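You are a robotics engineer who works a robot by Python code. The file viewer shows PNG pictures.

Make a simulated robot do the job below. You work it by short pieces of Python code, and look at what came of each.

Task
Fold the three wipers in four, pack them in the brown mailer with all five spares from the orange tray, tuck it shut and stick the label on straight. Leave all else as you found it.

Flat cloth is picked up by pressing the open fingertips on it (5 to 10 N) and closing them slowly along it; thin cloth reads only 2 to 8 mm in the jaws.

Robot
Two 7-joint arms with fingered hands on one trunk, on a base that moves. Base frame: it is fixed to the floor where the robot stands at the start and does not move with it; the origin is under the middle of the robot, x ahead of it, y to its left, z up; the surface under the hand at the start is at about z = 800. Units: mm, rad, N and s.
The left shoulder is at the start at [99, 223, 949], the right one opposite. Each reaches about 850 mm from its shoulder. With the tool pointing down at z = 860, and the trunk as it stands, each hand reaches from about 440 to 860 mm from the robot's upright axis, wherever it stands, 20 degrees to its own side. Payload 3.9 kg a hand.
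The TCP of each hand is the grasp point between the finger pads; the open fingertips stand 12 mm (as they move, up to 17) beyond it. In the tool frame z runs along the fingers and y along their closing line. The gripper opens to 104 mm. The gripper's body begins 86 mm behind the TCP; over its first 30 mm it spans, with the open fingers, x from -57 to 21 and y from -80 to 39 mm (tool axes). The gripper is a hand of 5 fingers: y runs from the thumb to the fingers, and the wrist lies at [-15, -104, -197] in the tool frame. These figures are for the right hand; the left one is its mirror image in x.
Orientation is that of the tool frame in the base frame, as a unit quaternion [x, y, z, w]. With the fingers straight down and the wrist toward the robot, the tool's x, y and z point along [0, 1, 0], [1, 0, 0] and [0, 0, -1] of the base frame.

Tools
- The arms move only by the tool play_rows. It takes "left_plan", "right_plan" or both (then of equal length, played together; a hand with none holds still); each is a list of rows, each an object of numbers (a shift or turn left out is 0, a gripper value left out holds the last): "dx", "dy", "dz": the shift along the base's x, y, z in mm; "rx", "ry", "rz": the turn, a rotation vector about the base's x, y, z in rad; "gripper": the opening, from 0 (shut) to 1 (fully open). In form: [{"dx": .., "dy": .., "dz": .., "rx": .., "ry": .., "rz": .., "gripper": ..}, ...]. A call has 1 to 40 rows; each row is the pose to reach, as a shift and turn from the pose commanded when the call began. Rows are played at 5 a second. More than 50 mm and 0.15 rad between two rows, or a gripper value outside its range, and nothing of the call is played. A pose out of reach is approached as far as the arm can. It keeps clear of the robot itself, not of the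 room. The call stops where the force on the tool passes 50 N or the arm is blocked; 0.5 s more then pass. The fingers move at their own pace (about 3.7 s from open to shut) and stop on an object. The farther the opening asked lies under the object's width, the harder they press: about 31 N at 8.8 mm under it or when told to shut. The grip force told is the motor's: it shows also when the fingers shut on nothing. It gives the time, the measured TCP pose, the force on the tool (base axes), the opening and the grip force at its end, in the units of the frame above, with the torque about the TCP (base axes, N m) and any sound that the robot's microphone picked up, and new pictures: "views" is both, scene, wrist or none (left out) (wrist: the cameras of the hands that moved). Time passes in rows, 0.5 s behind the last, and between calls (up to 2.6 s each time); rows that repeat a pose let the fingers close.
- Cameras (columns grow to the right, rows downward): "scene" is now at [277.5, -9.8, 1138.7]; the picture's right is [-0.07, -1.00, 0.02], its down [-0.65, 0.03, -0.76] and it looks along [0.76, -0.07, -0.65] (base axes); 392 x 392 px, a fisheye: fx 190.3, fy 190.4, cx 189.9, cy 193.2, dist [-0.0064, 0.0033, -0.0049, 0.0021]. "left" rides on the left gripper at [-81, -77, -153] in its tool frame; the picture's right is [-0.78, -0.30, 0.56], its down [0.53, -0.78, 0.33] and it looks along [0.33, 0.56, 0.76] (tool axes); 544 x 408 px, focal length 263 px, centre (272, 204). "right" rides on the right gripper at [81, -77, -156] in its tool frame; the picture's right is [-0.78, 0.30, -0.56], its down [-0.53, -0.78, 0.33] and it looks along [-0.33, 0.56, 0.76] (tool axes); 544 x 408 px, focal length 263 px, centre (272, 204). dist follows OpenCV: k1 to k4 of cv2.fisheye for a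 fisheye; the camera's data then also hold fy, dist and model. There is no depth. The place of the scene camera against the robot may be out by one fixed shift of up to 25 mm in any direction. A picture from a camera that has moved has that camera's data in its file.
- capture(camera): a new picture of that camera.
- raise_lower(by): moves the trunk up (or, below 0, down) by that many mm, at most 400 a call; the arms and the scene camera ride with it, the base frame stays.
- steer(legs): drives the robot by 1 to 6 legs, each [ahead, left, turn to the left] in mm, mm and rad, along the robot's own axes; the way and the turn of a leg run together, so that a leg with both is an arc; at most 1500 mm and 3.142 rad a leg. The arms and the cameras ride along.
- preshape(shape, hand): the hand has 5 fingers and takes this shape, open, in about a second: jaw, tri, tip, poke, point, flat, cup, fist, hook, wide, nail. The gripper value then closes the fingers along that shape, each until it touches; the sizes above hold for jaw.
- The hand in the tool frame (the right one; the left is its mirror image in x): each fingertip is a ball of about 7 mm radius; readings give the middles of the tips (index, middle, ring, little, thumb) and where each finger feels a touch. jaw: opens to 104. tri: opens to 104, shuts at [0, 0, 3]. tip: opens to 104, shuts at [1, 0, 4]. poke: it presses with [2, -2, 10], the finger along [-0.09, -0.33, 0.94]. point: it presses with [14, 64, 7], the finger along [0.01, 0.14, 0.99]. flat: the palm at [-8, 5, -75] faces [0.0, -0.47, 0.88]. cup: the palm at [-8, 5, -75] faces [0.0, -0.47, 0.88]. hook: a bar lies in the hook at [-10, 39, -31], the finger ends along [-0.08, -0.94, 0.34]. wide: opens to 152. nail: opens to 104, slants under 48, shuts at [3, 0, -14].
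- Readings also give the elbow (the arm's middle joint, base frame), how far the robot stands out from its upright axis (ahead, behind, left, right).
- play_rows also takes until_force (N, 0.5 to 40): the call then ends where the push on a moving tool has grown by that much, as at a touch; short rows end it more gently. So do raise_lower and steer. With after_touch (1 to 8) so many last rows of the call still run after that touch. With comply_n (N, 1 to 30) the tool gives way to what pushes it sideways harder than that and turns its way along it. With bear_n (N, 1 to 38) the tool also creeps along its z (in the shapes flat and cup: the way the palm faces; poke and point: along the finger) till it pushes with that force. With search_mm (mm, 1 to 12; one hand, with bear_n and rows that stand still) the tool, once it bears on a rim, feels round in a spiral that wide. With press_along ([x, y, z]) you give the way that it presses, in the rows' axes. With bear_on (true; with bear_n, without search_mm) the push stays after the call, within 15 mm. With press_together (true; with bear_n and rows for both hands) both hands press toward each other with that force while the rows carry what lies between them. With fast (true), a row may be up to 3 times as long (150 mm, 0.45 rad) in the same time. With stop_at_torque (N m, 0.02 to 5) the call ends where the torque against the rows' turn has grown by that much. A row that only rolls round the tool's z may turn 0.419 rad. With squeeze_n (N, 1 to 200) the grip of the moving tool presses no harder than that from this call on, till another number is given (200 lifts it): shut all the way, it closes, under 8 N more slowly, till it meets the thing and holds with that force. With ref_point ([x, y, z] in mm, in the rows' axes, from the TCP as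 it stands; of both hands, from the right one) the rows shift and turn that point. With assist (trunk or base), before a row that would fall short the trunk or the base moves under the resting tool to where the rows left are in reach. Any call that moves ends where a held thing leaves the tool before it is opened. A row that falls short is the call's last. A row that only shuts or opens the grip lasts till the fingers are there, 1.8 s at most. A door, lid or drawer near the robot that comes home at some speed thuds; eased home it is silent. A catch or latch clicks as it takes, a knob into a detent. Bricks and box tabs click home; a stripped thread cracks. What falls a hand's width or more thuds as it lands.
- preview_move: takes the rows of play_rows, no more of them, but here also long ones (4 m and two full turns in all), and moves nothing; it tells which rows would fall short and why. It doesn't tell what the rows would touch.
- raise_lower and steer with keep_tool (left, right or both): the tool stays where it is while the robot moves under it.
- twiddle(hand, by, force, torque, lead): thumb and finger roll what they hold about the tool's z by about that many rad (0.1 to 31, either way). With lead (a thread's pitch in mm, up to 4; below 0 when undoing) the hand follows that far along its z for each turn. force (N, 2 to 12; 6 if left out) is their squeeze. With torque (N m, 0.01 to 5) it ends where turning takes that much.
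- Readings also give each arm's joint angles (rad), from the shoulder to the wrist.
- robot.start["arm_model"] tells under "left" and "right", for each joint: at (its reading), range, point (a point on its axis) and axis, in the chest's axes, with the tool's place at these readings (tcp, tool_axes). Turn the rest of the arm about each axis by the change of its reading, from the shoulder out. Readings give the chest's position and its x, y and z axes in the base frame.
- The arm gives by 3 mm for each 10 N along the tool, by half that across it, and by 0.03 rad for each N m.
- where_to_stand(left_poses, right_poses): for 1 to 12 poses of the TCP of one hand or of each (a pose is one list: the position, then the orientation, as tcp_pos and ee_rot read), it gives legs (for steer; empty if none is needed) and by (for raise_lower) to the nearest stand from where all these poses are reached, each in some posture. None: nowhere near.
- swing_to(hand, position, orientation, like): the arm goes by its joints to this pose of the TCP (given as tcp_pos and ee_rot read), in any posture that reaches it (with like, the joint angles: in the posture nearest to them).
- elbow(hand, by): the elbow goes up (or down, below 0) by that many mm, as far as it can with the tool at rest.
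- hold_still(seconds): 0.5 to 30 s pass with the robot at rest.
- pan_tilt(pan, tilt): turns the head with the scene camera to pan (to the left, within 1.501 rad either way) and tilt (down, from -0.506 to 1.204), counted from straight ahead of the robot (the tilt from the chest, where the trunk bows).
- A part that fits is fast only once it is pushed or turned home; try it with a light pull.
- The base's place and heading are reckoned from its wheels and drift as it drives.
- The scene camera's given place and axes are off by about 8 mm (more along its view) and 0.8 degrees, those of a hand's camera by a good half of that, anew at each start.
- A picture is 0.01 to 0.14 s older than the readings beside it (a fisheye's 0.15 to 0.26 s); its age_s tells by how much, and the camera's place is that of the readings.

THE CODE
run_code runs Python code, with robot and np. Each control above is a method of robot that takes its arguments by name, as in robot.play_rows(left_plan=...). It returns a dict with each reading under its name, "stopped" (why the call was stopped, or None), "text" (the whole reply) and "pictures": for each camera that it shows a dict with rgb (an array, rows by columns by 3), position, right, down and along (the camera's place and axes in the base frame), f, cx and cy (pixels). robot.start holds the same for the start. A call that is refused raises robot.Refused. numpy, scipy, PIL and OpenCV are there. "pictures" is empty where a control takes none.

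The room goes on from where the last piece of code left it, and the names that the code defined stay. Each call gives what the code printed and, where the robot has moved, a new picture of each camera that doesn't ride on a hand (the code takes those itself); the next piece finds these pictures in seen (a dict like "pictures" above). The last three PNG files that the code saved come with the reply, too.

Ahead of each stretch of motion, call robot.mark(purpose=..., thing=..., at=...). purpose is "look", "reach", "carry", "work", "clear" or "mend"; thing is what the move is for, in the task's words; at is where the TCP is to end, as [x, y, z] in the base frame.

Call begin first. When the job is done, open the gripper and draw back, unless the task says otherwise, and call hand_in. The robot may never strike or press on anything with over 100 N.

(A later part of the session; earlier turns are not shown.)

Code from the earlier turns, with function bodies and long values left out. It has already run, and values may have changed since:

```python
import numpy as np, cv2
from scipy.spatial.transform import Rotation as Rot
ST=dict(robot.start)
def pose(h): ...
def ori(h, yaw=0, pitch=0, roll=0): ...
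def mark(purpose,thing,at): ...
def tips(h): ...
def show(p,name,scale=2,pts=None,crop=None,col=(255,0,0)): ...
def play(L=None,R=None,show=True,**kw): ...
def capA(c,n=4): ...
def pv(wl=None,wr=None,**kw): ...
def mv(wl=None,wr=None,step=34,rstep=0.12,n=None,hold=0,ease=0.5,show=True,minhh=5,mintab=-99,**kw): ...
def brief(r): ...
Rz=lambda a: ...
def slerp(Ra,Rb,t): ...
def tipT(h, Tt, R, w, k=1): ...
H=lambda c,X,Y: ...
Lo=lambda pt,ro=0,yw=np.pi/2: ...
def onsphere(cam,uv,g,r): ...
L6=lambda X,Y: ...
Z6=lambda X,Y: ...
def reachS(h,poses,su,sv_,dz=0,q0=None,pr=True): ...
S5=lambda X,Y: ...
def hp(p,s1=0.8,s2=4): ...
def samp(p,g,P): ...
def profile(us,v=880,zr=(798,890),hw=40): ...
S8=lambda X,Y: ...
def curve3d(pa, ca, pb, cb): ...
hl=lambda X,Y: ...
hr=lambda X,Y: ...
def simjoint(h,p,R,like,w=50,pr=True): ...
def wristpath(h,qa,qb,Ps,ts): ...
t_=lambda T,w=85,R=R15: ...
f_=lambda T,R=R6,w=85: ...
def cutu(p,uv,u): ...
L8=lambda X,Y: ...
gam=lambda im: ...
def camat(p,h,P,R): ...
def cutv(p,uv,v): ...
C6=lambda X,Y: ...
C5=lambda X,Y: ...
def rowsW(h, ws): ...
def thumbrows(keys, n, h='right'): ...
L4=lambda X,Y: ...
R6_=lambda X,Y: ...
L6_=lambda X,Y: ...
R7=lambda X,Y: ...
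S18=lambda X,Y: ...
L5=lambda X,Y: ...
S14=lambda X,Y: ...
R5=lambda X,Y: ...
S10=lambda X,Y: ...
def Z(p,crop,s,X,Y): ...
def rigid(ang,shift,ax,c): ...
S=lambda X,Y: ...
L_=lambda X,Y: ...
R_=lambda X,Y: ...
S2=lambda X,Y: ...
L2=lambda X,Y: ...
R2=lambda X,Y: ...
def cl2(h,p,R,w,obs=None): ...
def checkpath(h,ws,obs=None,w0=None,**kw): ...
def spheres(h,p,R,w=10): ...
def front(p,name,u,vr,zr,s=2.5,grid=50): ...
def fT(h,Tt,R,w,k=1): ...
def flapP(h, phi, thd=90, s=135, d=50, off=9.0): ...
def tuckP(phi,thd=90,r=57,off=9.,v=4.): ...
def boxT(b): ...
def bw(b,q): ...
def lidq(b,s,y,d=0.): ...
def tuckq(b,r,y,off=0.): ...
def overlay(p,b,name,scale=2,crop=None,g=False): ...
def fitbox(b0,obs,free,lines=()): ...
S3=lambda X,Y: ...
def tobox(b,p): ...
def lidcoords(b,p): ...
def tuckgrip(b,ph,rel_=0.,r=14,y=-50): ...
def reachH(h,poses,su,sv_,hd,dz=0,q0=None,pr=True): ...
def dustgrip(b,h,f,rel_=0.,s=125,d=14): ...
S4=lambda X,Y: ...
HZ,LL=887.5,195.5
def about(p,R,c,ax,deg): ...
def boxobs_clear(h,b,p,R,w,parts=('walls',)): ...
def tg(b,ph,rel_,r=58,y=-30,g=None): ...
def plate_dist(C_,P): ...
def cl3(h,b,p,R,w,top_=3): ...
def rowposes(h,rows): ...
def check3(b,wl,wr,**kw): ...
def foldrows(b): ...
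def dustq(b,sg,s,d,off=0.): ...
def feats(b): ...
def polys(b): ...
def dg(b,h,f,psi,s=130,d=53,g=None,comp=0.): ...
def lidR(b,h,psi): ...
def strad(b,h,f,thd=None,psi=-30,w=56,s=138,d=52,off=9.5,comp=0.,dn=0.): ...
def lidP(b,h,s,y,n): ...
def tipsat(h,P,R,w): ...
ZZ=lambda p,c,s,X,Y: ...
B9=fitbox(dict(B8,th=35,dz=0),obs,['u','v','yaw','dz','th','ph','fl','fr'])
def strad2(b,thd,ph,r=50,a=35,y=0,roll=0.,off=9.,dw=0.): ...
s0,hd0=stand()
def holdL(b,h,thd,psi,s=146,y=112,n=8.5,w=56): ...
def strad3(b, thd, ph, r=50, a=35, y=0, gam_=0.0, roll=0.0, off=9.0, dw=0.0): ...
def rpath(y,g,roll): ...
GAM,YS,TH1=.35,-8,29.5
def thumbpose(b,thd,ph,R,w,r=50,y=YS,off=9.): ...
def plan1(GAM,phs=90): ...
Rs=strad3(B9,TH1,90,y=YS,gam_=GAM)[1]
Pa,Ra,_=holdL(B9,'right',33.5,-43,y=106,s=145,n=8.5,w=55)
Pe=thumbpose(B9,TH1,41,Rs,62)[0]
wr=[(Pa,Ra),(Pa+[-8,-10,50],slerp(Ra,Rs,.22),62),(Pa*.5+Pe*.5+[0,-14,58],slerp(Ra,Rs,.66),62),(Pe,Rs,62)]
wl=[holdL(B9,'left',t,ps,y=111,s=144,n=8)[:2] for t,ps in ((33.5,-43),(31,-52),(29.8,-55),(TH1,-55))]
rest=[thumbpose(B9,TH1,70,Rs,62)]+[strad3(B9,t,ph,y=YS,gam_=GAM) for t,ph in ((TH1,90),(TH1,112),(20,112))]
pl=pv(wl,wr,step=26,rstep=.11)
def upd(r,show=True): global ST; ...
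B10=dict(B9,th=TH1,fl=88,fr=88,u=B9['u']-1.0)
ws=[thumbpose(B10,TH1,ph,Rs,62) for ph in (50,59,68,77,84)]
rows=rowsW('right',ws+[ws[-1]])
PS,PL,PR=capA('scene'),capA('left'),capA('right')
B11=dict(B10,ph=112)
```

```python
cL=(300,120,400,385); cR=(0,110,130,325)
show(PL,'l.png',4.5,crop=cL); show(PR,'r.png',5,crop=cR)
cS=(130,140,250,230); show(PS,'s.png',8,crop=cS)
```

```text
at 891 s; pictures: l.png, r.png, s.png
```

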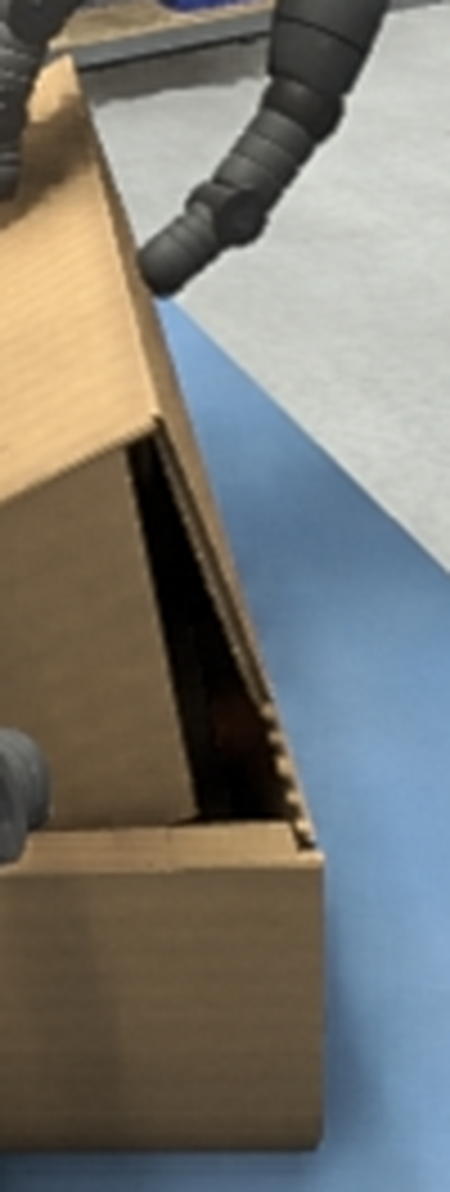

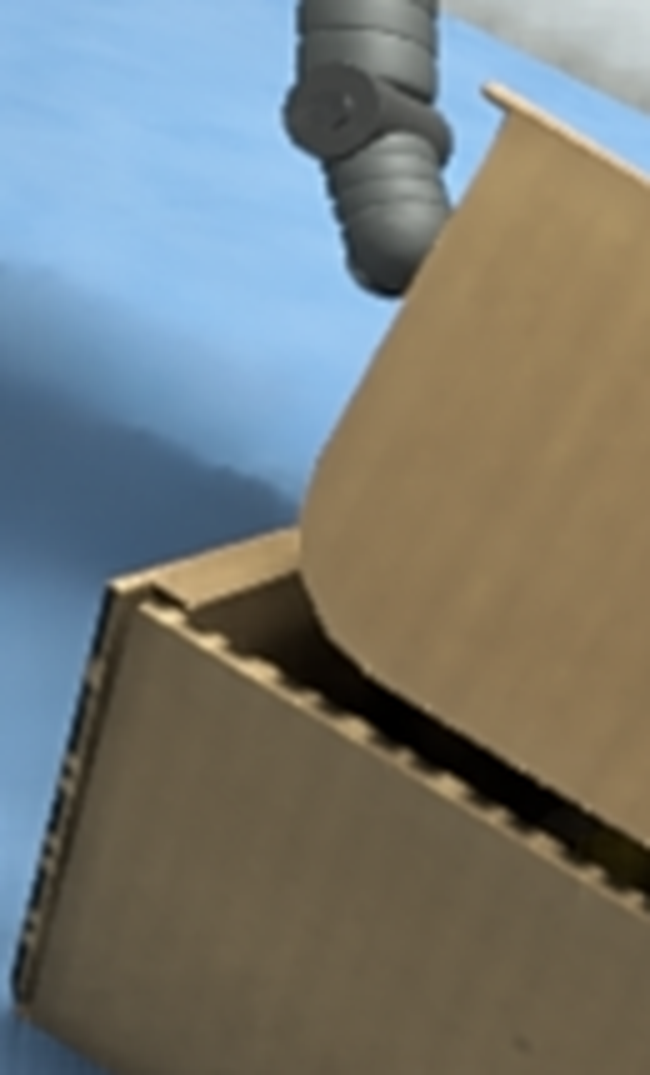

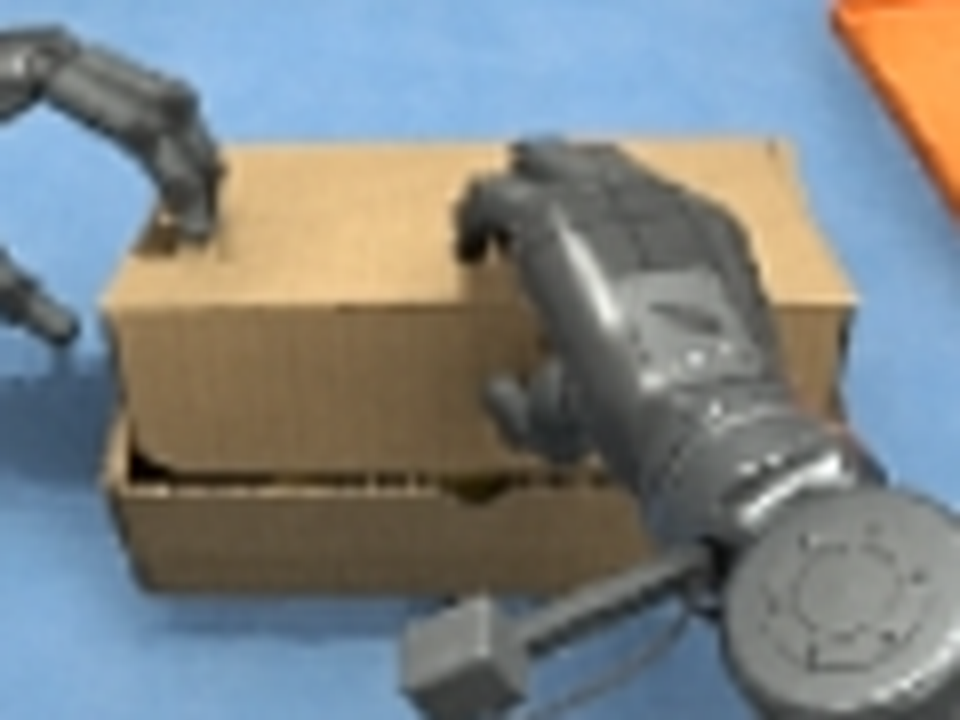

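```python
def feats(b):
    F={}; L_=b.get('L',196.5)
    for nm,sg in (('L',1),('R',-1)):
        F['rimF'+nm]=[-197.5,sg*152,87]; F['botF'+nm]=[-197.5,sg*152,-b.get('dz',0)]; F['rimB'+nm]=[3,sg*152,87]; F['botB'+nm]=[3.5,sg*152,-b.get('dz',0)]
        F['lid'+nm]=lidq(b,L_,sg*140,1.5); F['tb'+nm]=tuckq(b,0,sg*134); F['tc'+nm]=tuckq(b,69.5,sg*128)
        F['dt'+nm]=dustq(b,sg,158,75); F['dm'+nm]=dustq(b,sg,82,75); F['db'+nm]=dustq(b,sg,185,0)
    return {k:bw(b,q) for k,q in F.items()}
obs=[('rimFL',ZZ(PL,cL,4.5,324,866)),('botFL',ZZ(PL,cL,4.5,320,1148)),('lidL',ZZ(PL,cL,4.5,152,418)),('lidR',ZZ(PL,cL,4.5,72,55)),
     ('rimFL',ZZ(PR,cR,5,108,584)),('botFL',ZZ(PR,cR,5,14,1005)),('lidL',ZZ(PR,cR,5,484,90)),
     ('lidL',ZZ(PS,cS,8,104,306)),('lidR',ZZ(PS,cS,8,858,302)),('botFL',ZZ(PS,cS,8,138,592)),('rimFL',ZZ(PS,cS,8,104,488))]
tipl=lambda b,t: tuckq(b,b['TD'],120-240*t,1.5); wall=lambda b,t: np.array([-197,140-280*t,87.]); side=lambda b,t: tuckq(b,60*t,134,1.5)
lines=[(tipl,ZZ(PR,cR,5,375,680)),(tipl,ZZ(PR,cR,5,640,843)),(tipl,H(PR,700,803)),(wall,ZZ(PR,cR,5,150,612)),(wall,ZZ(PR,cR,5,640,908)),(wall,H(PR,630,815)),(side,ZZ(PR,cR,5,330,440)),(side,ZZ(PR,cR,5,490,150)),(side,ZZ(PL,cL,4.5,240,610))]
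B11=fitbox(dict(B10,th=25.5,ph=98,TD=76,L=196.5,u=875),obs,['u','v','yaw','dz','th','ph','TD','L'],lines)
def tuckcoords(b,p):
    q=tobox(b,p)-lidq(b,LL,0); a=np.radians(b['th']-b['ph']); return np.round([q@[-np.cos(a),0,np.sin(a)],q[1],q@[np.sin(a),0,np.cos(a)]],1)
print('thumb',tuckcoords(B11,tips('right')[4]),'tip in box',np.round(tuckq(B11,B11['TD'],0,1.5),1))
for h in ('left','right'): print(h,[lidcoords(B11,t).tolist() for t in tips(h)])
overlay(PL,B11,'l.png',2); overlay(PR,B11,'r.png',2)
```

```text
{'u': 872.3, 'v': 39.6, 'yaw': -13.3, 'th': 25.4, 'ph': 101.4, 'fl': 88.0, 'fr': 88.0, 'dz': -2.2, 'TD': 76.1, 'L': 195.1}
[-1.2, -0.4, -0.2, 1.6, 0.8, 1.0, -0.8, 0.6, 1.1, 1.7, -1.2, 2.0, 0.4, -0.8, -1.4, -0.2, 0.8, -0.6, 0.3, 0.3, -0.5, -0.1, 0.8, 1.0, -9.8, 0.1, -0.5, 0.8, 0.2, -0.4, 0.2]
thumb [33.8 -6.1  6. ] tip in box [-196.5    0.    97.5]
left [[149.5, 109.1, 14.1], [133.1, 109.1, 12.5], [115.9, 111.1, 15.1], [99.8, 117.0, 25.9], [147.5, 167.6, -26.7]]
right [[170.3, 4.6, 13.7], [165.5, -11.4, 13.9], [159.2, -26.5, 16.6], [164.8, -44.2, 22.5], [194.7, -6.1, -34.4]]
at 891 s; pictures: l.png, r.png
```

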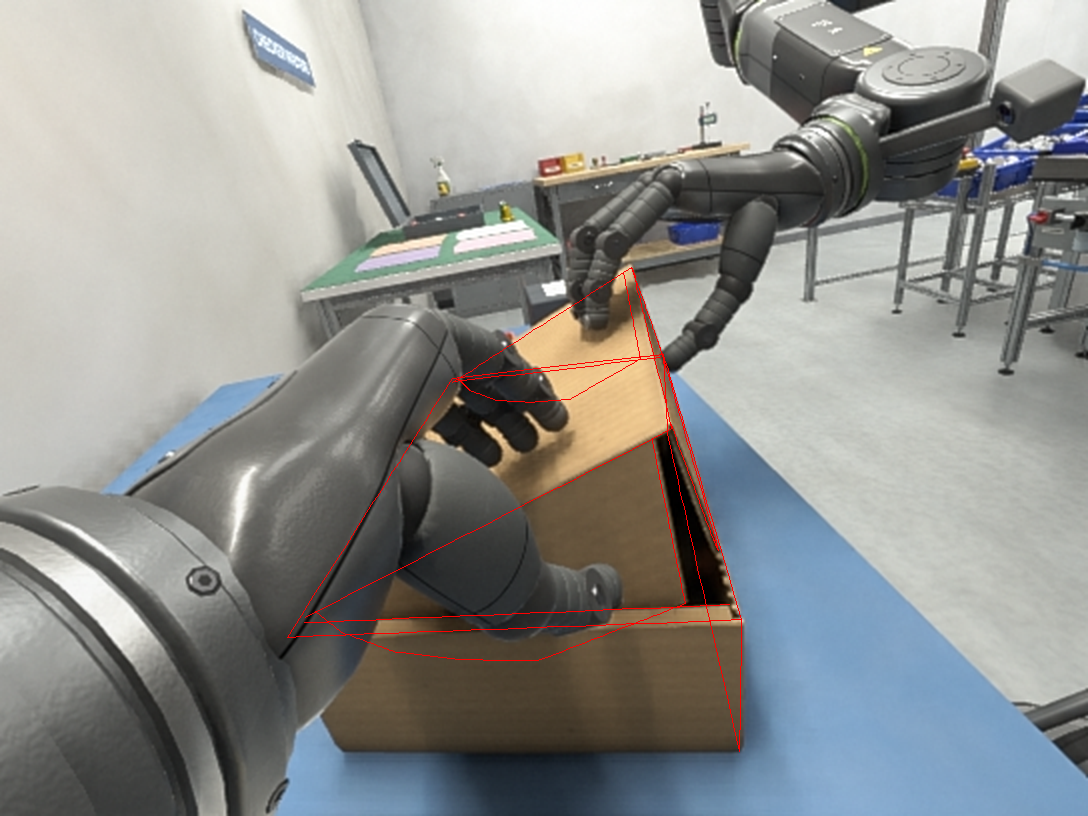

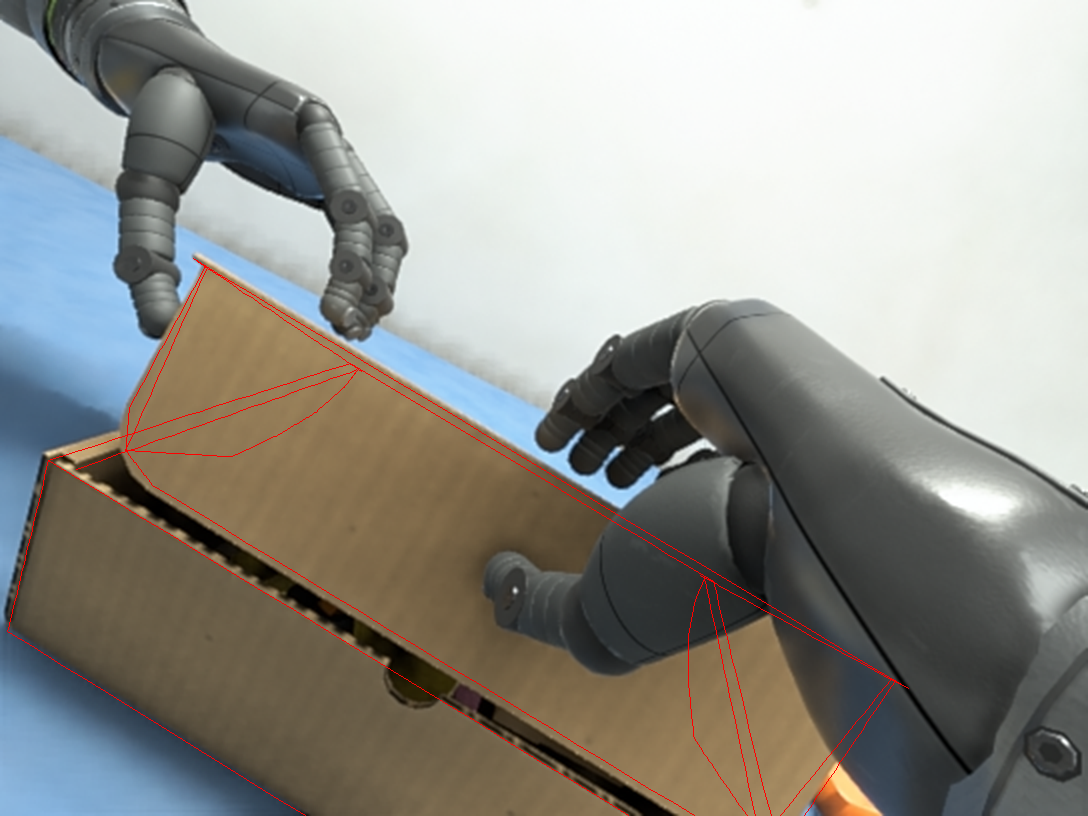

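```python
P,R,w=strad3(B11,25.8,113,r=34,a=27,y=-6,gam_=GAM,off=8)
p0,R0_=pose('right'); print(np.round(P-p0,1),np.round(Rot.from_matrix(R@R0_.T).as_rotvec(),3),w)
print('thumb moves',np.round(tobox(B11,tipsat('right',P,R,w)[3])-tobox(B11,tips('right')[4]),1),'middle moves',np.round(tobox(B11,tipsat('right',P,R,w)[1])-tobox(B11,tips('right')[1]),1))
```

```text
[ 2.5  2.6 -0.2] [-0.02  0.02 -0.01] 32.99217981168743
thumb moves [ 4.9  0.  -0.6] middle moves [-0.8  3.  -5.1]
at 891 s; pictures: none, as the robot has not moved
```

```python
ws=[(p0+[0,0,-.5],R0_,40),(p0+(P-p0)*.3+[0,0,-.3],slerp(R0_,R,.5),35.5),(p0+(P-p0)*.7,R,31.5)]
mark('work','tuck flap of the mailer',ws[-1][0])
play(None,rowsW('right',ws))
PS,PL,PR=capA('scene'),capA('left'),capA('right')
B12=dict(B11,ph=112,th=25.8)
overlay(PS,B12,'s.png',8,crop=cS)
overlay(PL,B12,'l.png',2); overlay(PR,B12,'r.png',2)
for h in ('left','right'): print(h,[lidcoords(B12,t).tolist() for t in tips(h)])
print(tuckcoords(B12,tips('right')[4]),{k:v for k,v in ST.items() if 'touch' in k or 'torque' in k})
```

```text
t=892.2 stopped=None
 L uvz[775.34 206.06 944.1 ] z^[-0.52, -0.47, -0.71] y^[0.1, -0.86, 0.5] F[-0.3  -0.05 -0.7 ] w=55.9 g=0.1 q=[1.1, 0.6, -1.1, 0.9, -0.7, 1.4, 2.1]
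 R uvz[707.65  72.85 953.8 ] z^[0.61, 0.17, -0.78] y^[0.79, -0.03, 0.61] F[-2.86 -0.46  2.2 ] w=37.4 g=4.7 q=[1.6, 0.5, -2.1, 2.2, -0.2, -1.3, 2.1]
  > right_touch: [[5.0, 20.5, 7.1], [-10.4, 21.1, 6.9], -, -, [-2.5, -26.5, 10.6]]
left [[149.4, 108.8, 12.9], [133.0, 108.7, 11.4], [115.9, 110.7, 14.2], [99.8, 116.6, 25.1], [147.1, 167.2, -27.9]]
right [[168.2, 4.3, 10.6], [161.5, -10.0, 11.2], [161.1, -26.6, 10.3], [165.6, -45.7, 16.9], [189.2, -6.5, -33.6]]
[33.6 -6.5  6.7] {'left_ft_torque': [-0.1, 0.05, 0.02], 'right_ft_torque': [0.04, 0.02, -0.03], 'right_touch': [[5.0, 20.5, 7.1], [-10.4, 21.1, 6.9], None, None, [-2.5, -26.5, 10.6]]}
at 892 s; pictures: scene, s.png, l.png, r.png
```

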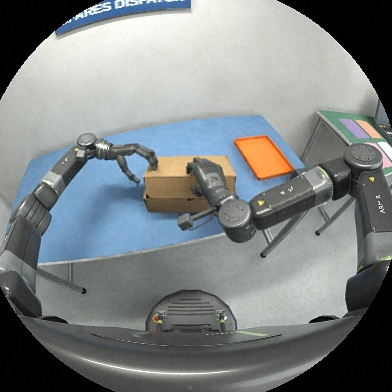

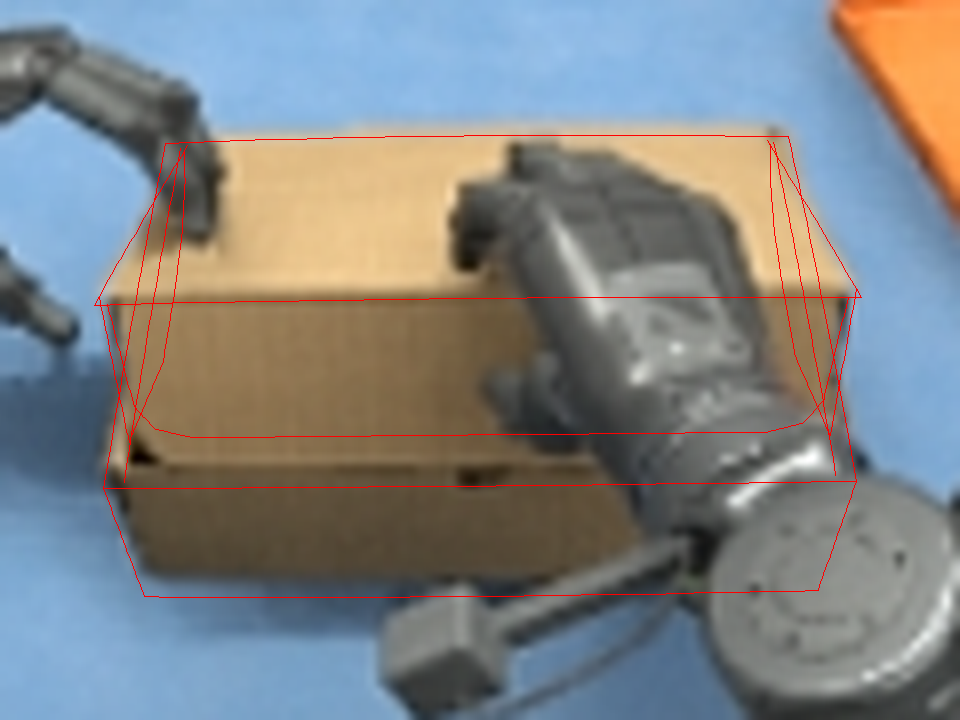

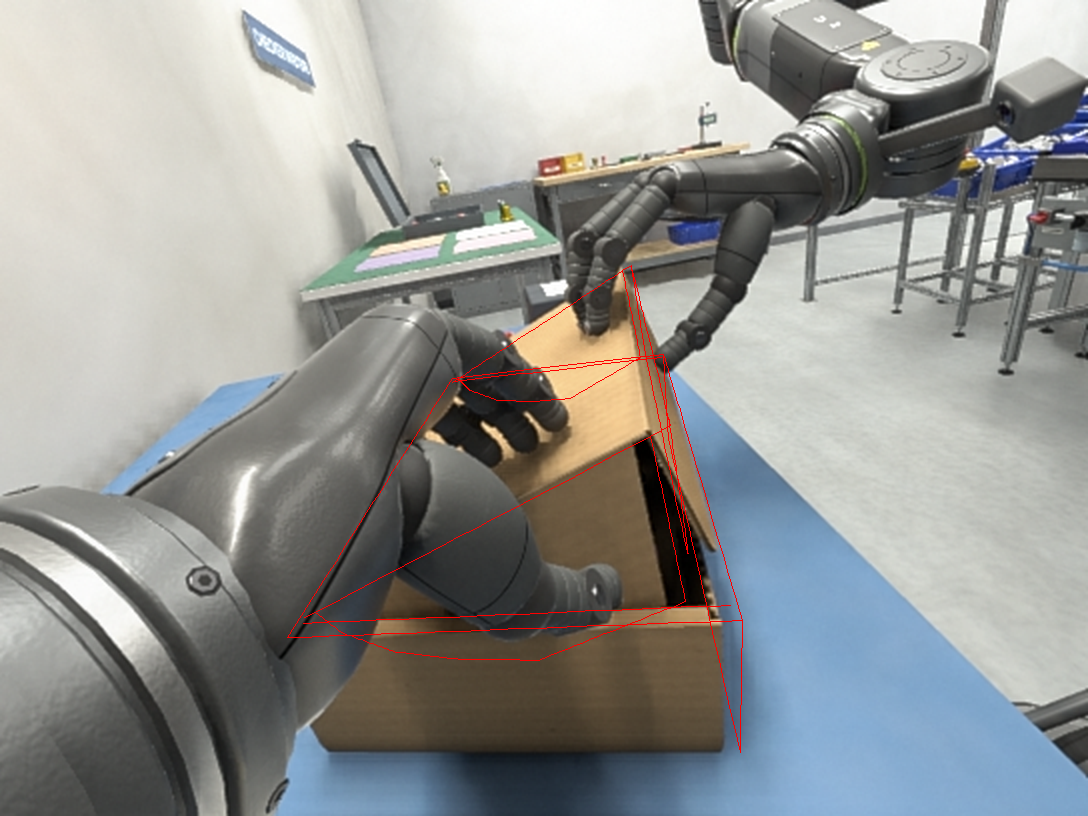

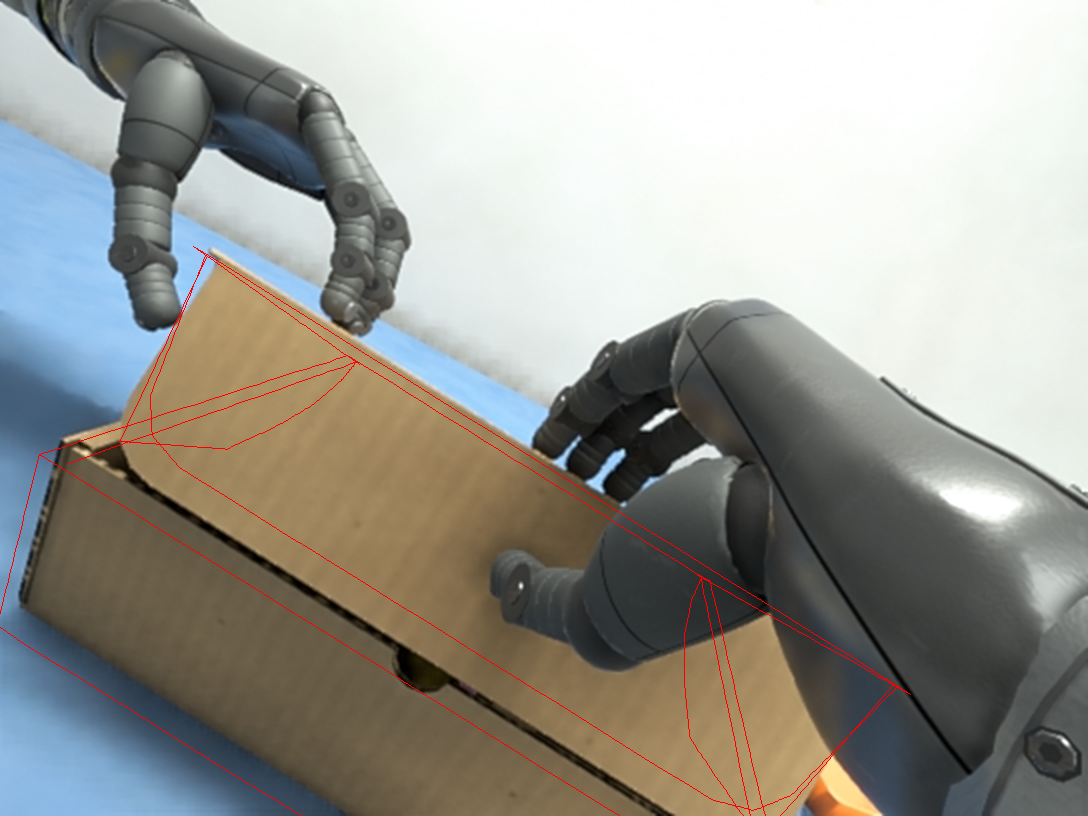

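```python
show(PL,'l.png',4.5,crop=cL); show(PR,'r.png',5,crop=cR); show(PS,'s.png',8,crop=cS)
for k,v in list(globals().items()):
    if isinstance(v,dict) and 'yaw' in v and 'u' in v and k.startswith('B'): print(k,{a:round(float(b),1) for a,b in v.items()},np.round(bw(v,[-98,0,0])))
```

```text
B2 {'u': 873.4, 'v': 44.4, 'yaw': -13.0, 'th': 73.1, 'ph': 0.0, 'fl': 0.0, 'fr': 0.0} [778.  67. 800.]
B0 {'u': 854.5, 'v': 69.3, 'yaw': 0.0, 'th': 90.0, 'ph': 0.0, 'fl': 0.0, 'fr': 0.0} [756.  69. 800.]
B1 {'u': 873.1, 'v': 49.2, 'yaw': -12.9, 'th': 68.9, 'ph': 1.9, 'fl': 1.4, 'fr': -0.5} [778.  71. 800.]
B3 {'u': 873.4, 'v': 44.4, 'yaw': -13.0, 'th': 80.0, 'ph': 0.0, 'fl': 0.0, 'fr': 0.0} [778.  67. 800.]
B4 {'u': 873.4, 'v': 44.4, 'yaw': -13.0, 'th': 83.3, 'ph': 0.0, 'fl': 0.0, 'fr': 0.0} [778.  67. 800.]
B5 {'u': 873.4, 'v': 44.4, 'yaw': -13.0, 'th': 84.5, 'ph': 0.0, 'fl': 0.0, 'fr': 0.0} [778.  67. 800.]
B6 {'u': 873.4, 'v': 44.4, 'yaw': -13.0, 'th': 84.0, 'ph': 58.0, 'fl': 0.0, 'fr': 0.0} [778.  67. 800.]
B7 {'u': 872.3, 'v': 42.6, 'yaw': -12.7, 'th': 84.6, 'ph': 55.1, 'fl': 0.0, 'fr': 0.0} [777.  64. 800.]
Bx {'u': 872.3, 'v': 42.6, 'yaw': -12.7, 'th': 84.6, 'ph': 55.1, 'fl': 103.0, 'fr': 103.0} [777.  64. 800.]
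Bf {'u': 872.3, 'v': 42.6, 'yaw': -12.7, 'th': 84.6, 'ph': 55.1, 'fl': 50.0, 'fr': 50.0} [777.  64. 800.]
B8 {'u': 872.3, 'v': 42.6, 'yaw': -12.7, 'th': 80.5, 'ph': 53.7, 'fl': 94.0, 'fr': 96.4} [777.  64. 800.]
B9 {'u': 867.2, 'v': 41.4, 'yaw': -12.5, 'th': 35.7, 'ph': 53.5, 'fl': 93.4, 'fr': 96.0, 'dz': -3.6} [772.  63. 797.]
B10 {'u': 866.2, 'v': 41.4, 'yaw': -12.5, 'th': 29.5, 'ph': 53.5, 'fl': 88.0, 'fr': 88.0, 'dz': -3.6} [771.  63. 797.]
B11 {'u': 872.3, 'v': 39.6, 'yaw': -13.3, 'th': 25.4, 'ph': 101.4, 'fl': 88.0, 'fr': 88.0, 'dz': -2.2, 'TD': 76.1, 'L': 195.1} [777.  62. 798.]
B12 {'u': 872.3, 'v': 39.6, 'yaw': -13.3, 'th': 25.8, 'ph': 112.0, 'fl': 88.0, 'fr': 88.0, 'dz': -2.2, 'TD': 76.1, 'L': 195.1} [777.  62. 798.]
at 892 s; pictures: l.png, r.png, s.png
```

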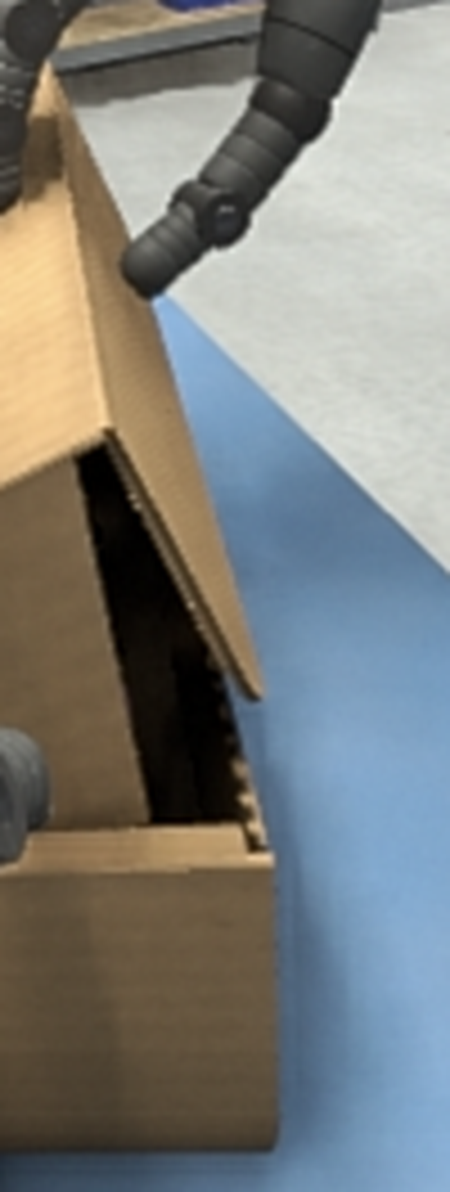

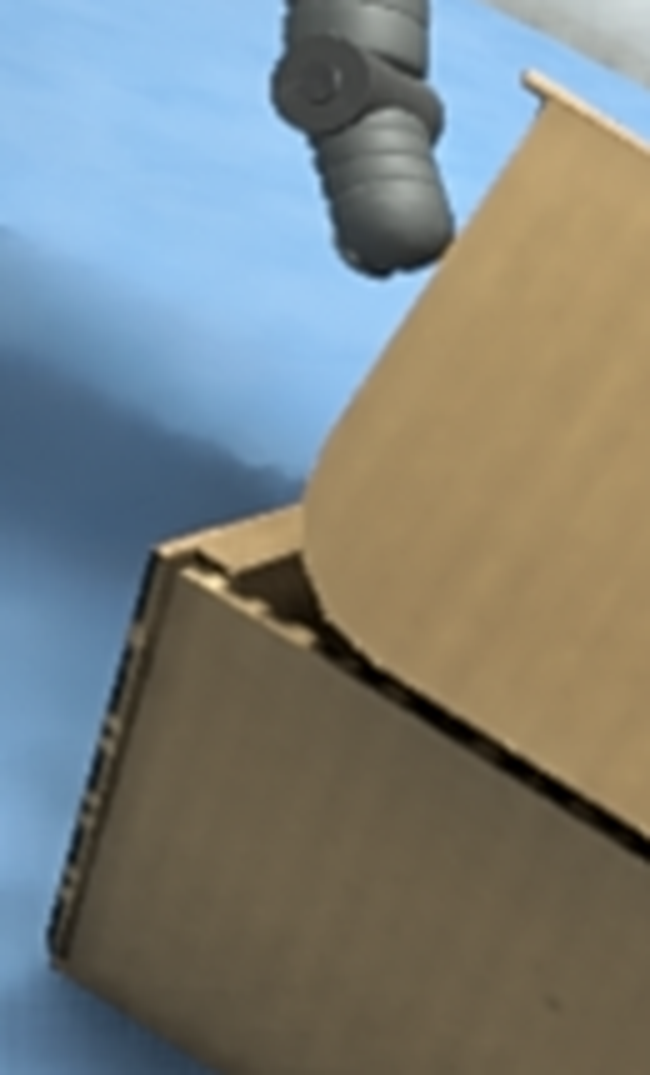

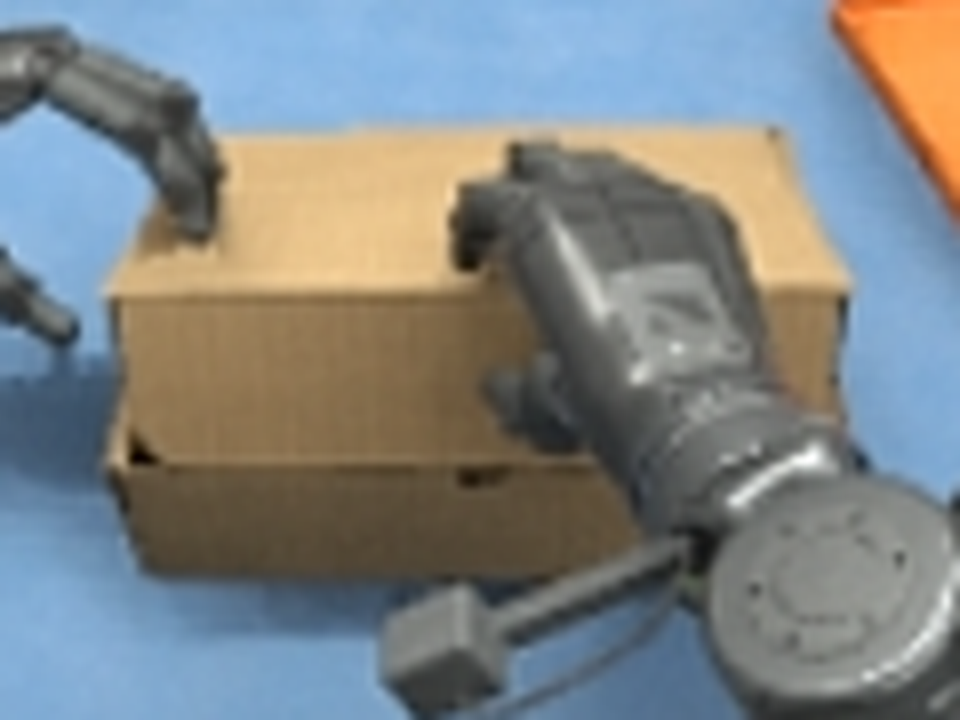

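```python
obs=[('rimFL',ZZ(PL,cL,4.5,274,868)),('botFL',ZZ(PL,cL,4.5,276,1148)),('lidL',ZZ(PL,cL,4.5,104,430)),('lidR',ZZ(PL,cL,4.5,50,62)),
     ('rimFL',ZZ(PR,cR,5,154,550)),('botFL',ZZ(PR,cR,5,48,958)),('lidL',ZZ(PR,cR,5,522,76)),
     ('lidL',ZZ(PS,cS,8,104,296)),('lidR',ZZ(PS,cS,8,852,286)),('botFL',ZZ(PS,cS,8,140,574))]
lines=[(tipl,ZZ(PR,cR,5,380,668)),(tipl,ZZ(PR,cR,5,640,828)),(tipl,H(PR,660,805)),(wall,ZZ(PR,cR,5,190,576)),(wall,ZZ(PR,cR,5,640,856)),(wall,H(PR,650,811)),(side,ZZ(PR,cR,5,340,415)),(side,ZZ(PR,cR,5,520,145)),(side,ZZ(PL,cL,4.5,205,610))]
B12=fitbox(dict(B11,u=880,ph=96),obs,['u','v','yaw','dz','th','ph'],lines)
print('thumb',tuckcoords(B12,tips('right')[4]),'tip in box',np.round(tuckq(B12,B12['TD'],0,1.5),1))
for h in ('left','right'): print(h,[lidcoords(B12,t).tolist() for t in tips(h)])
overlay(PL,B12,'l.png',2); overlay(PS,B12,'s.png',8,crop=cS)
```

```text
{'u': 880.0, 'v': 36.9, 'yaw': -13.6, 'th': 24.9, 'ph': 95.8, 'fl': 88.0, 'fr': 88.0, 'dz': -2.4, 'TD': 76.1, 'L': 195.1}
[-1.3, 0.1, -0.0, 2.1, 0.3, 1.3, 0.2, 0.5, 0.7, 1.1, -0.9, 1.5, 0.2, -0.2, -1.0, -0.7, 1.0, -0.0, 0.2, 0.5, 0.7, 0.1, -0.1, 0.5, -0.1, 0.1, 0.6, -0.4, 1.7]
thumb [33.6 -6.6  5. ] tip in box [-203.6    0.    98.2]
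left [[157.1, 108.9, 11.7], [140.8, 108.9, 9.9], [123.6, 111.1, 12.4], [107.4, 117.0, 23.1], [155.7, 167.3, -29.3]]
right [[175.5, 4.4, 9.9], [168.7, -9.8, 10.4], [168.3, -26.5, 9.5], [172.5, -45.5, 16.3], [197.1, -6.6, -34.0]]
at 892 s; pictures: l.png, s.png
```

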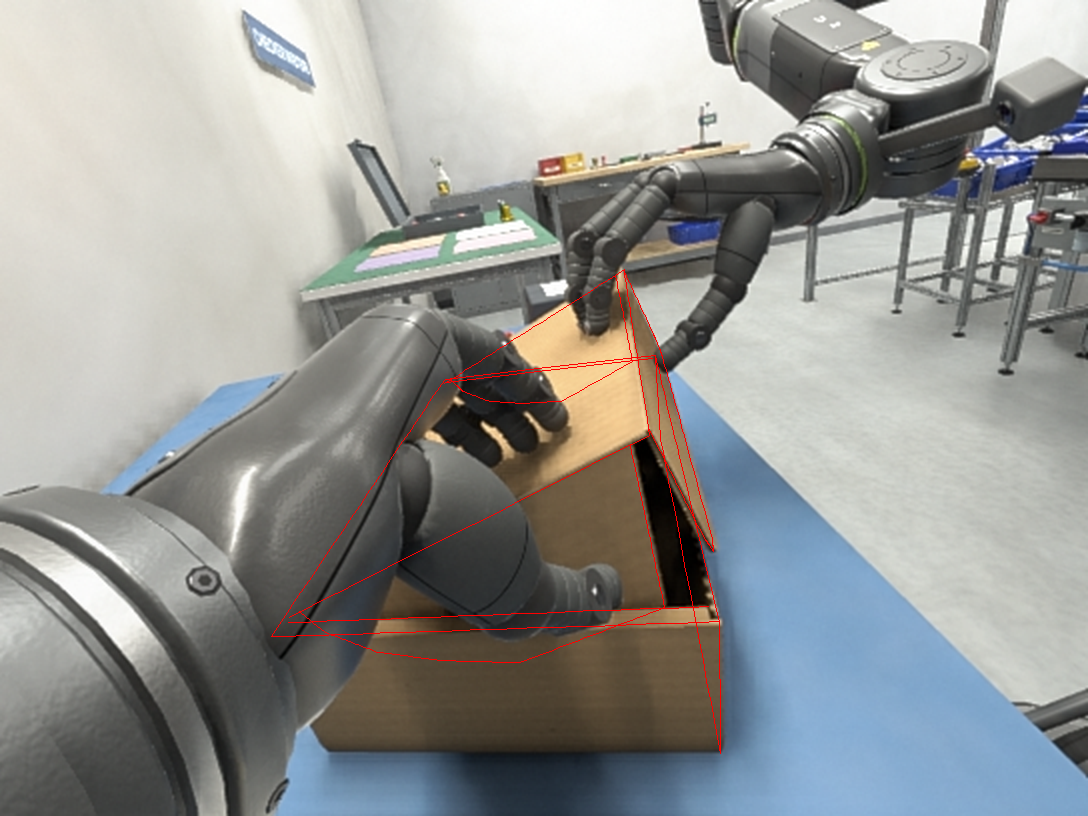

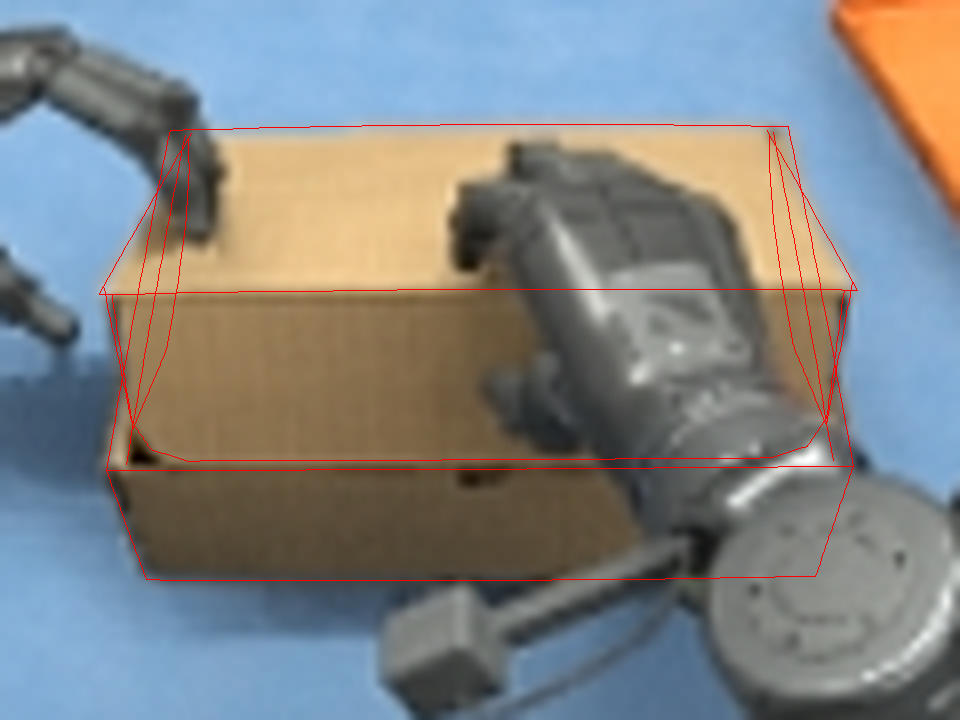

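```python
def braceL(b,yaw,pitch,roll,xg=0.,y0=-25,z=66,w=56):
    R=Rz(np.radians(b['yaw']))@ori('left',yaw,pitch,roll); return tipT('left',bw(b,[3+8+xg,y0,z]),R,w,0),R,w
for yaw in (1.35,1.5):
  for pitch in (0,.15,.3):
    for roll in (-.3,-.15,0):
        P,R,w=braceL(B12,yaw,pitch,roll)
        q,e,er=reachH('left',[(pose('left')[0]*.5+P*.5+[0,0,40],slerp(pose('left')[1],R,.5)),(P,R)],s0[0],s0[1],hd0,pr=False)[-1]
        print(yaw,pitch,roll,np.round(q,2).tolist(),round(e),round(er,2),np.round(tobox(B12,tipsat('left',P,R,w)[[0,3]])).tolist(),cl3('left',B12,P,R,w,2))
print([j['range'] for j in robot.start['arm_model']['left']['joints']] if 'joints' in robot.start['arm_model']['left'] else robot.start['arm_model']['left'])
```

```text
1.35 0 -0.3 [1.34, 0.16, -1.46, 0.79, -1.48, 0.79, 2.16] 0 0.0 [[11.0, -25.0, 66.0], [1.0, 46.0, 68.0]] [('back', (-9, 16)), ('lid', (-8, 17))]
1.35 0 -0.15 [1.36, 0.02, -1.42, 0.46, -1.28, 0.97, 1.97] 0 0.0 [[11.0, -25.0, 66.0], [1.0, 46.0, 67.0]] [('back', (-9, 16)), ('lid', (-7, 17))]
1.35 0 0 [1.38, -0.12, -1.39, 0.14, -1.18, 1.07, 1.84] 4 0.07 [[11.0, -25.0, 66.0], [1.0, 46.0, 66.0]] [('back', (-9, 16)), ('lid', (-6, 17))]
1.35 0.15 -0.3 [1.29, 0.23, -1.43, 0.84, -1.33, 0.68, 2.04] 0 0.0 [[11.0, -25.0, 66.0], [1.0, 45.0, 58.0]] [('back', (-9, 16)), ('lid', (-7, 17))]
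1.35 0.15 -0.15 [1.31, 0.11, -1.38, 0.55, -1.16, 0.89, 1.87] 0 0.0 [[11.0, -25.0, 66.0], [1.0, 45.0, 57.0]] [('back', (-10, 17)), ('lid', (-8, 17))]
1.35 0.15 0 [1.35, -0.07, -1.34, 0.14, -1.05, 1.06, 1.71] 3 0.05 [[11.0, -25.0, 66.0], [1.0, 45.0, 56.0]] [('back', (-12, 17)), ('lid', (-8, 17))]
1.35 0.3 -0.3 [1.22, 0.27, -1.38, 0.85, -1.14, 0.61, 1.84] 0 0.0 [[11.0, -25.0, 66.0], [1.0, 43.0, 47.0]] [('lid', (-21, 0)), ('back', (-9, 16))]
1.35 0.3 -0.15 [1.25, 0.15, -1.32, 0.57, -1.01, 0.84, 1.72] 0 0.0 [[11.0, -25.0, 66.0], [2.0, 43.0, 46.0]] [('back', (-9, 17)), ('lid', (-7, 18))]
1.35 0.3 0 [1.3, -0.04, -1.28, 0.15, -0.92, 1.06, 1.58] 2 0.05 [[11.0, -25.0, 66.0], [2.0, 43.0, 45.0]] [('back', (-12, 17)), ('lid', (-4, 18))]
1.5 0 -0.3 [1.34, 0.09, -1.41, 0.6, -1.32, 0.9, 1.83] 0 0.0 [[11.0, -25.0, 66.0], [12.0, 46.0, 68.0]] [('back', (-4, 17)), ('lid', (-3, 17))]
1.5 0 -0.15 [1.38, -0.12, -1.35, 0.15, -1.21, 1.07, 1.64] 2 0.04 [[11.0, -25.0, 66.0], [12.0, 46.0, 67.0]] [('back', (-2, 17)), ('lid', (-1, 17))]
1.5 0 0 [1.39, -0.12, -1.4, 0.13, -1.14, 1.09, 1.69] 7 0.15 [[11.0, -25.0, 66.0], [12.0, 46.0, 66.0]] [('back', (0, 19)), ('lid', (2, 17))]
1.5 0.15 -0.3 [1.29, 0.14, -1.36, 0.61, -1.17, 0.85, 1.69] 0 0.0 [[11.0, -25.0, 66.0], [12.0, 46.0, 58.0]] [('back', (-10, 17)), ('lid', (-7, 17))]
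1.5 0.15 -0.15 [1.34, -0.07, -1.29, 0.15, -1.08, 1.07, 1.52] 2 0.04 [[11.0, -25.0, 66.0], [12.0, 46.0, 57.0]] [('back', (-5, 17)), ('lid', (-3, 17))]
1.5 0.15 0 [1.35, -0.08, -1.42, 0.13, -0.96, 1.08, 1.58] 7 0.15 [[11.0, -25.0, 66.0], [12.0, 46.0, 56.0]] [('back', (-1, 17)), ('lid', (1, 17))]
1.5 0.3 -0.3 [1.23, 0.16, -1.29, 0.58, -1.0, 0.85, 1.52] 0 0.0 [[11.0, -25.0, 66.0], [12.0, 44.0, 47.0]] [('lid', (-12, 0)), ('back', (-10, 17))]
1.5 0.3 -0.15 [1.3, -0.04, -1.28, 0.15, -0.91, 1.07, 1.4] 2 0.04 [[11.0, -25.0, 66.0], [12.0, 43.0, 46.0]] [('back', (-6, 17)), ('lid', (-2, 18))]
1.5 0.3 0 [1.31, -0.04, -1.34, 0.13, -0.86, 1.08, 1.47] 8 0.16 [[11.0, -25.0, 66.0], [12.0, 43.0, 45.0]] [('back', (-1, 17)), ('lid', (3, 18))]
{'at': [2.15915, 0.77318, -1.20061, 1.78146, 1.32645, -1.7195, 0.94126], 'range': [[-1.15192, 2.96706], [-0.40143, 2.56563], [-2.56563, 2.56563], [0.03491, 2.51327], [-2.86234, 2.86234], [-2.00713, 2.00713], [-3.00197, 3.00197]], 'point': [[37.0, 153.8, -0.1], [37.0, 223.3, -0.1], [95.4, 291.9, 39.1], [238.4, 438.8, 143.8], [271.5, 372.4, 209.1], [314.1, 208.2, 325.4], [359.5, 208.2, 294.3]], 'axis': [[-0.0001, -1.0, 0.0002], [-0.5575, 0.0002, 0.8302], [-0.5942, -0.6985, -0.3988], [0.7295, -0.2591, -0.633], [-0.2072, 0.7983, -0.5655], [-0.456, -0.5902, -0.6661], [-0.8253, 0.0003, 0.5647]], 'slides': [False, False, False, False, False, False, False], 'tcp': [476.1, 193.1, 171.9], 'tool_axes': [[-0.0008, 1.0, -0.0017], [0.9477, 0.0013, 0.3193], [0.3193, -0.0013, -0.9477]]}
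at 892 s; pictures: none, as the robot has not moved
```

```python
BR=dict(yaw=1.52,pitch=0.03,roll=-0.34)
for xg in (4,6,8,10): 
    P,R,w=braceL(B12,**BR,xg=xg,z=68); print(xg,cl3('left',B12,P,R,w,3))
p0,R0_=pose('left'); Pb,Rb_,_=braceL(B12,**BR,xg=10,z=68)
def idx(q,R): return tipT('left',bw(B12,q),R,56,0)
R1=slerp(R0_,Rb_,.3); R2=slerp(R0_,Rb_,.7)
wl=[(idx([-85,104,176],R1),R1),(idx([8,55,140],R2),R2),(idx([27,-15,92],Rb_),Rb_),(Pb,Rb_)]
pl=pv(wl,None,step=30); check3(B12,wl,None,step=30)
```

```text
4 [('back', (-2, 17)), ('lid', (-1, 17)), ('tuck', (33, 0))]
6 [('back', (0, 17)), ('lid', (1, 17)), ('tuck', (34, 0))]
8 [('back', (1, 17)), ('lid', (3, 17)), ('tuck', (36, 0))]
10 [('back', (3, 17)), ('lid', (4, 17)), ('tuck', (38, 0))]
12 rows: every row is in reach || hand-hand (61, 11, 0, 19)  table (np.float64(57.2), 11, 'left', 16)
left [('lid', 10), ('dustL', 20), ('lid', 21), ('lid', 24), ('lid', 26), ('lid', 29), ('lid', 30), ('back', 26), ('back', 21), ('back', 17), ('back', 12), ('back', 3)]
at 892 s; pictures: scene
```

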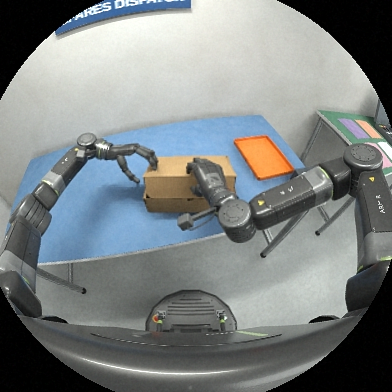

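```python
mark('reach','back wall of the mailer',Pb)
mv(wl,None,step=30)
PS,PL,PR=capA('scene'),capA('left'),capA('right')
overlay(PS,B12,'s.png',6,crop=(110,110,270,240))
overlay(PL,B12,'l.png',2); overlay(PR,B12,'r.png',2)
print(np.round(tobox(B12,tips('left'))).tolist(),{k:v for k,v in ST.items() if 'touch' in k or 'torque' in k})
```

```text
12 rows hand-hand (61, 11, 0, 19)  table (np.float64(57.2), 11, 'left', 16)
t=895.8 stopped=None
 L uvz[905.66  41.42 870.3 ] z^[0.32, -0.09, -0.94] y^[-0.19, -0.98, 0.03] F[-0.26  0.97  0.2 ] w=55.9 g=0.1 q=[1.3, 0.1, -1.4, 0.6, -1.3, 0.9, 1.7]
 R uvz[707.57  72.74 953.8 ] z^[0.61, 0.17, -0.78] y^[0.79, -0.02, 0.61] F[-2.18  0.36  2.  ] w=37.4 g=4.9 q=[1.6, 0.5, -2.1, 2.2, -0.2, -1.3, 2.1]
  > right_touch: [[6.0, 21.0, 6.4], [-11.0, 21.4, 7.0], -, -, [-2.9, -26.3, 11.6]]
[[21.0, -25.0, 68.0], [37.0, -24.0, 73.0], [51.0, -24.0, 83.0], [62.0, -25.0, 100.0], [23.0, 46.0, 69.0]] {'left_ft_torque': [-0.12, -0.01, -0.02], 'right_ft_torque': [0.05, 0.06, 0.01], 'right_touch': [[6.0, 21.0, 6.4], [-11.0, 21.4, 7.0], None, None, [-2.9, -26.3, 11.6]]}
at 896 s; pictures: scene, s.png, l.png, r.png
```

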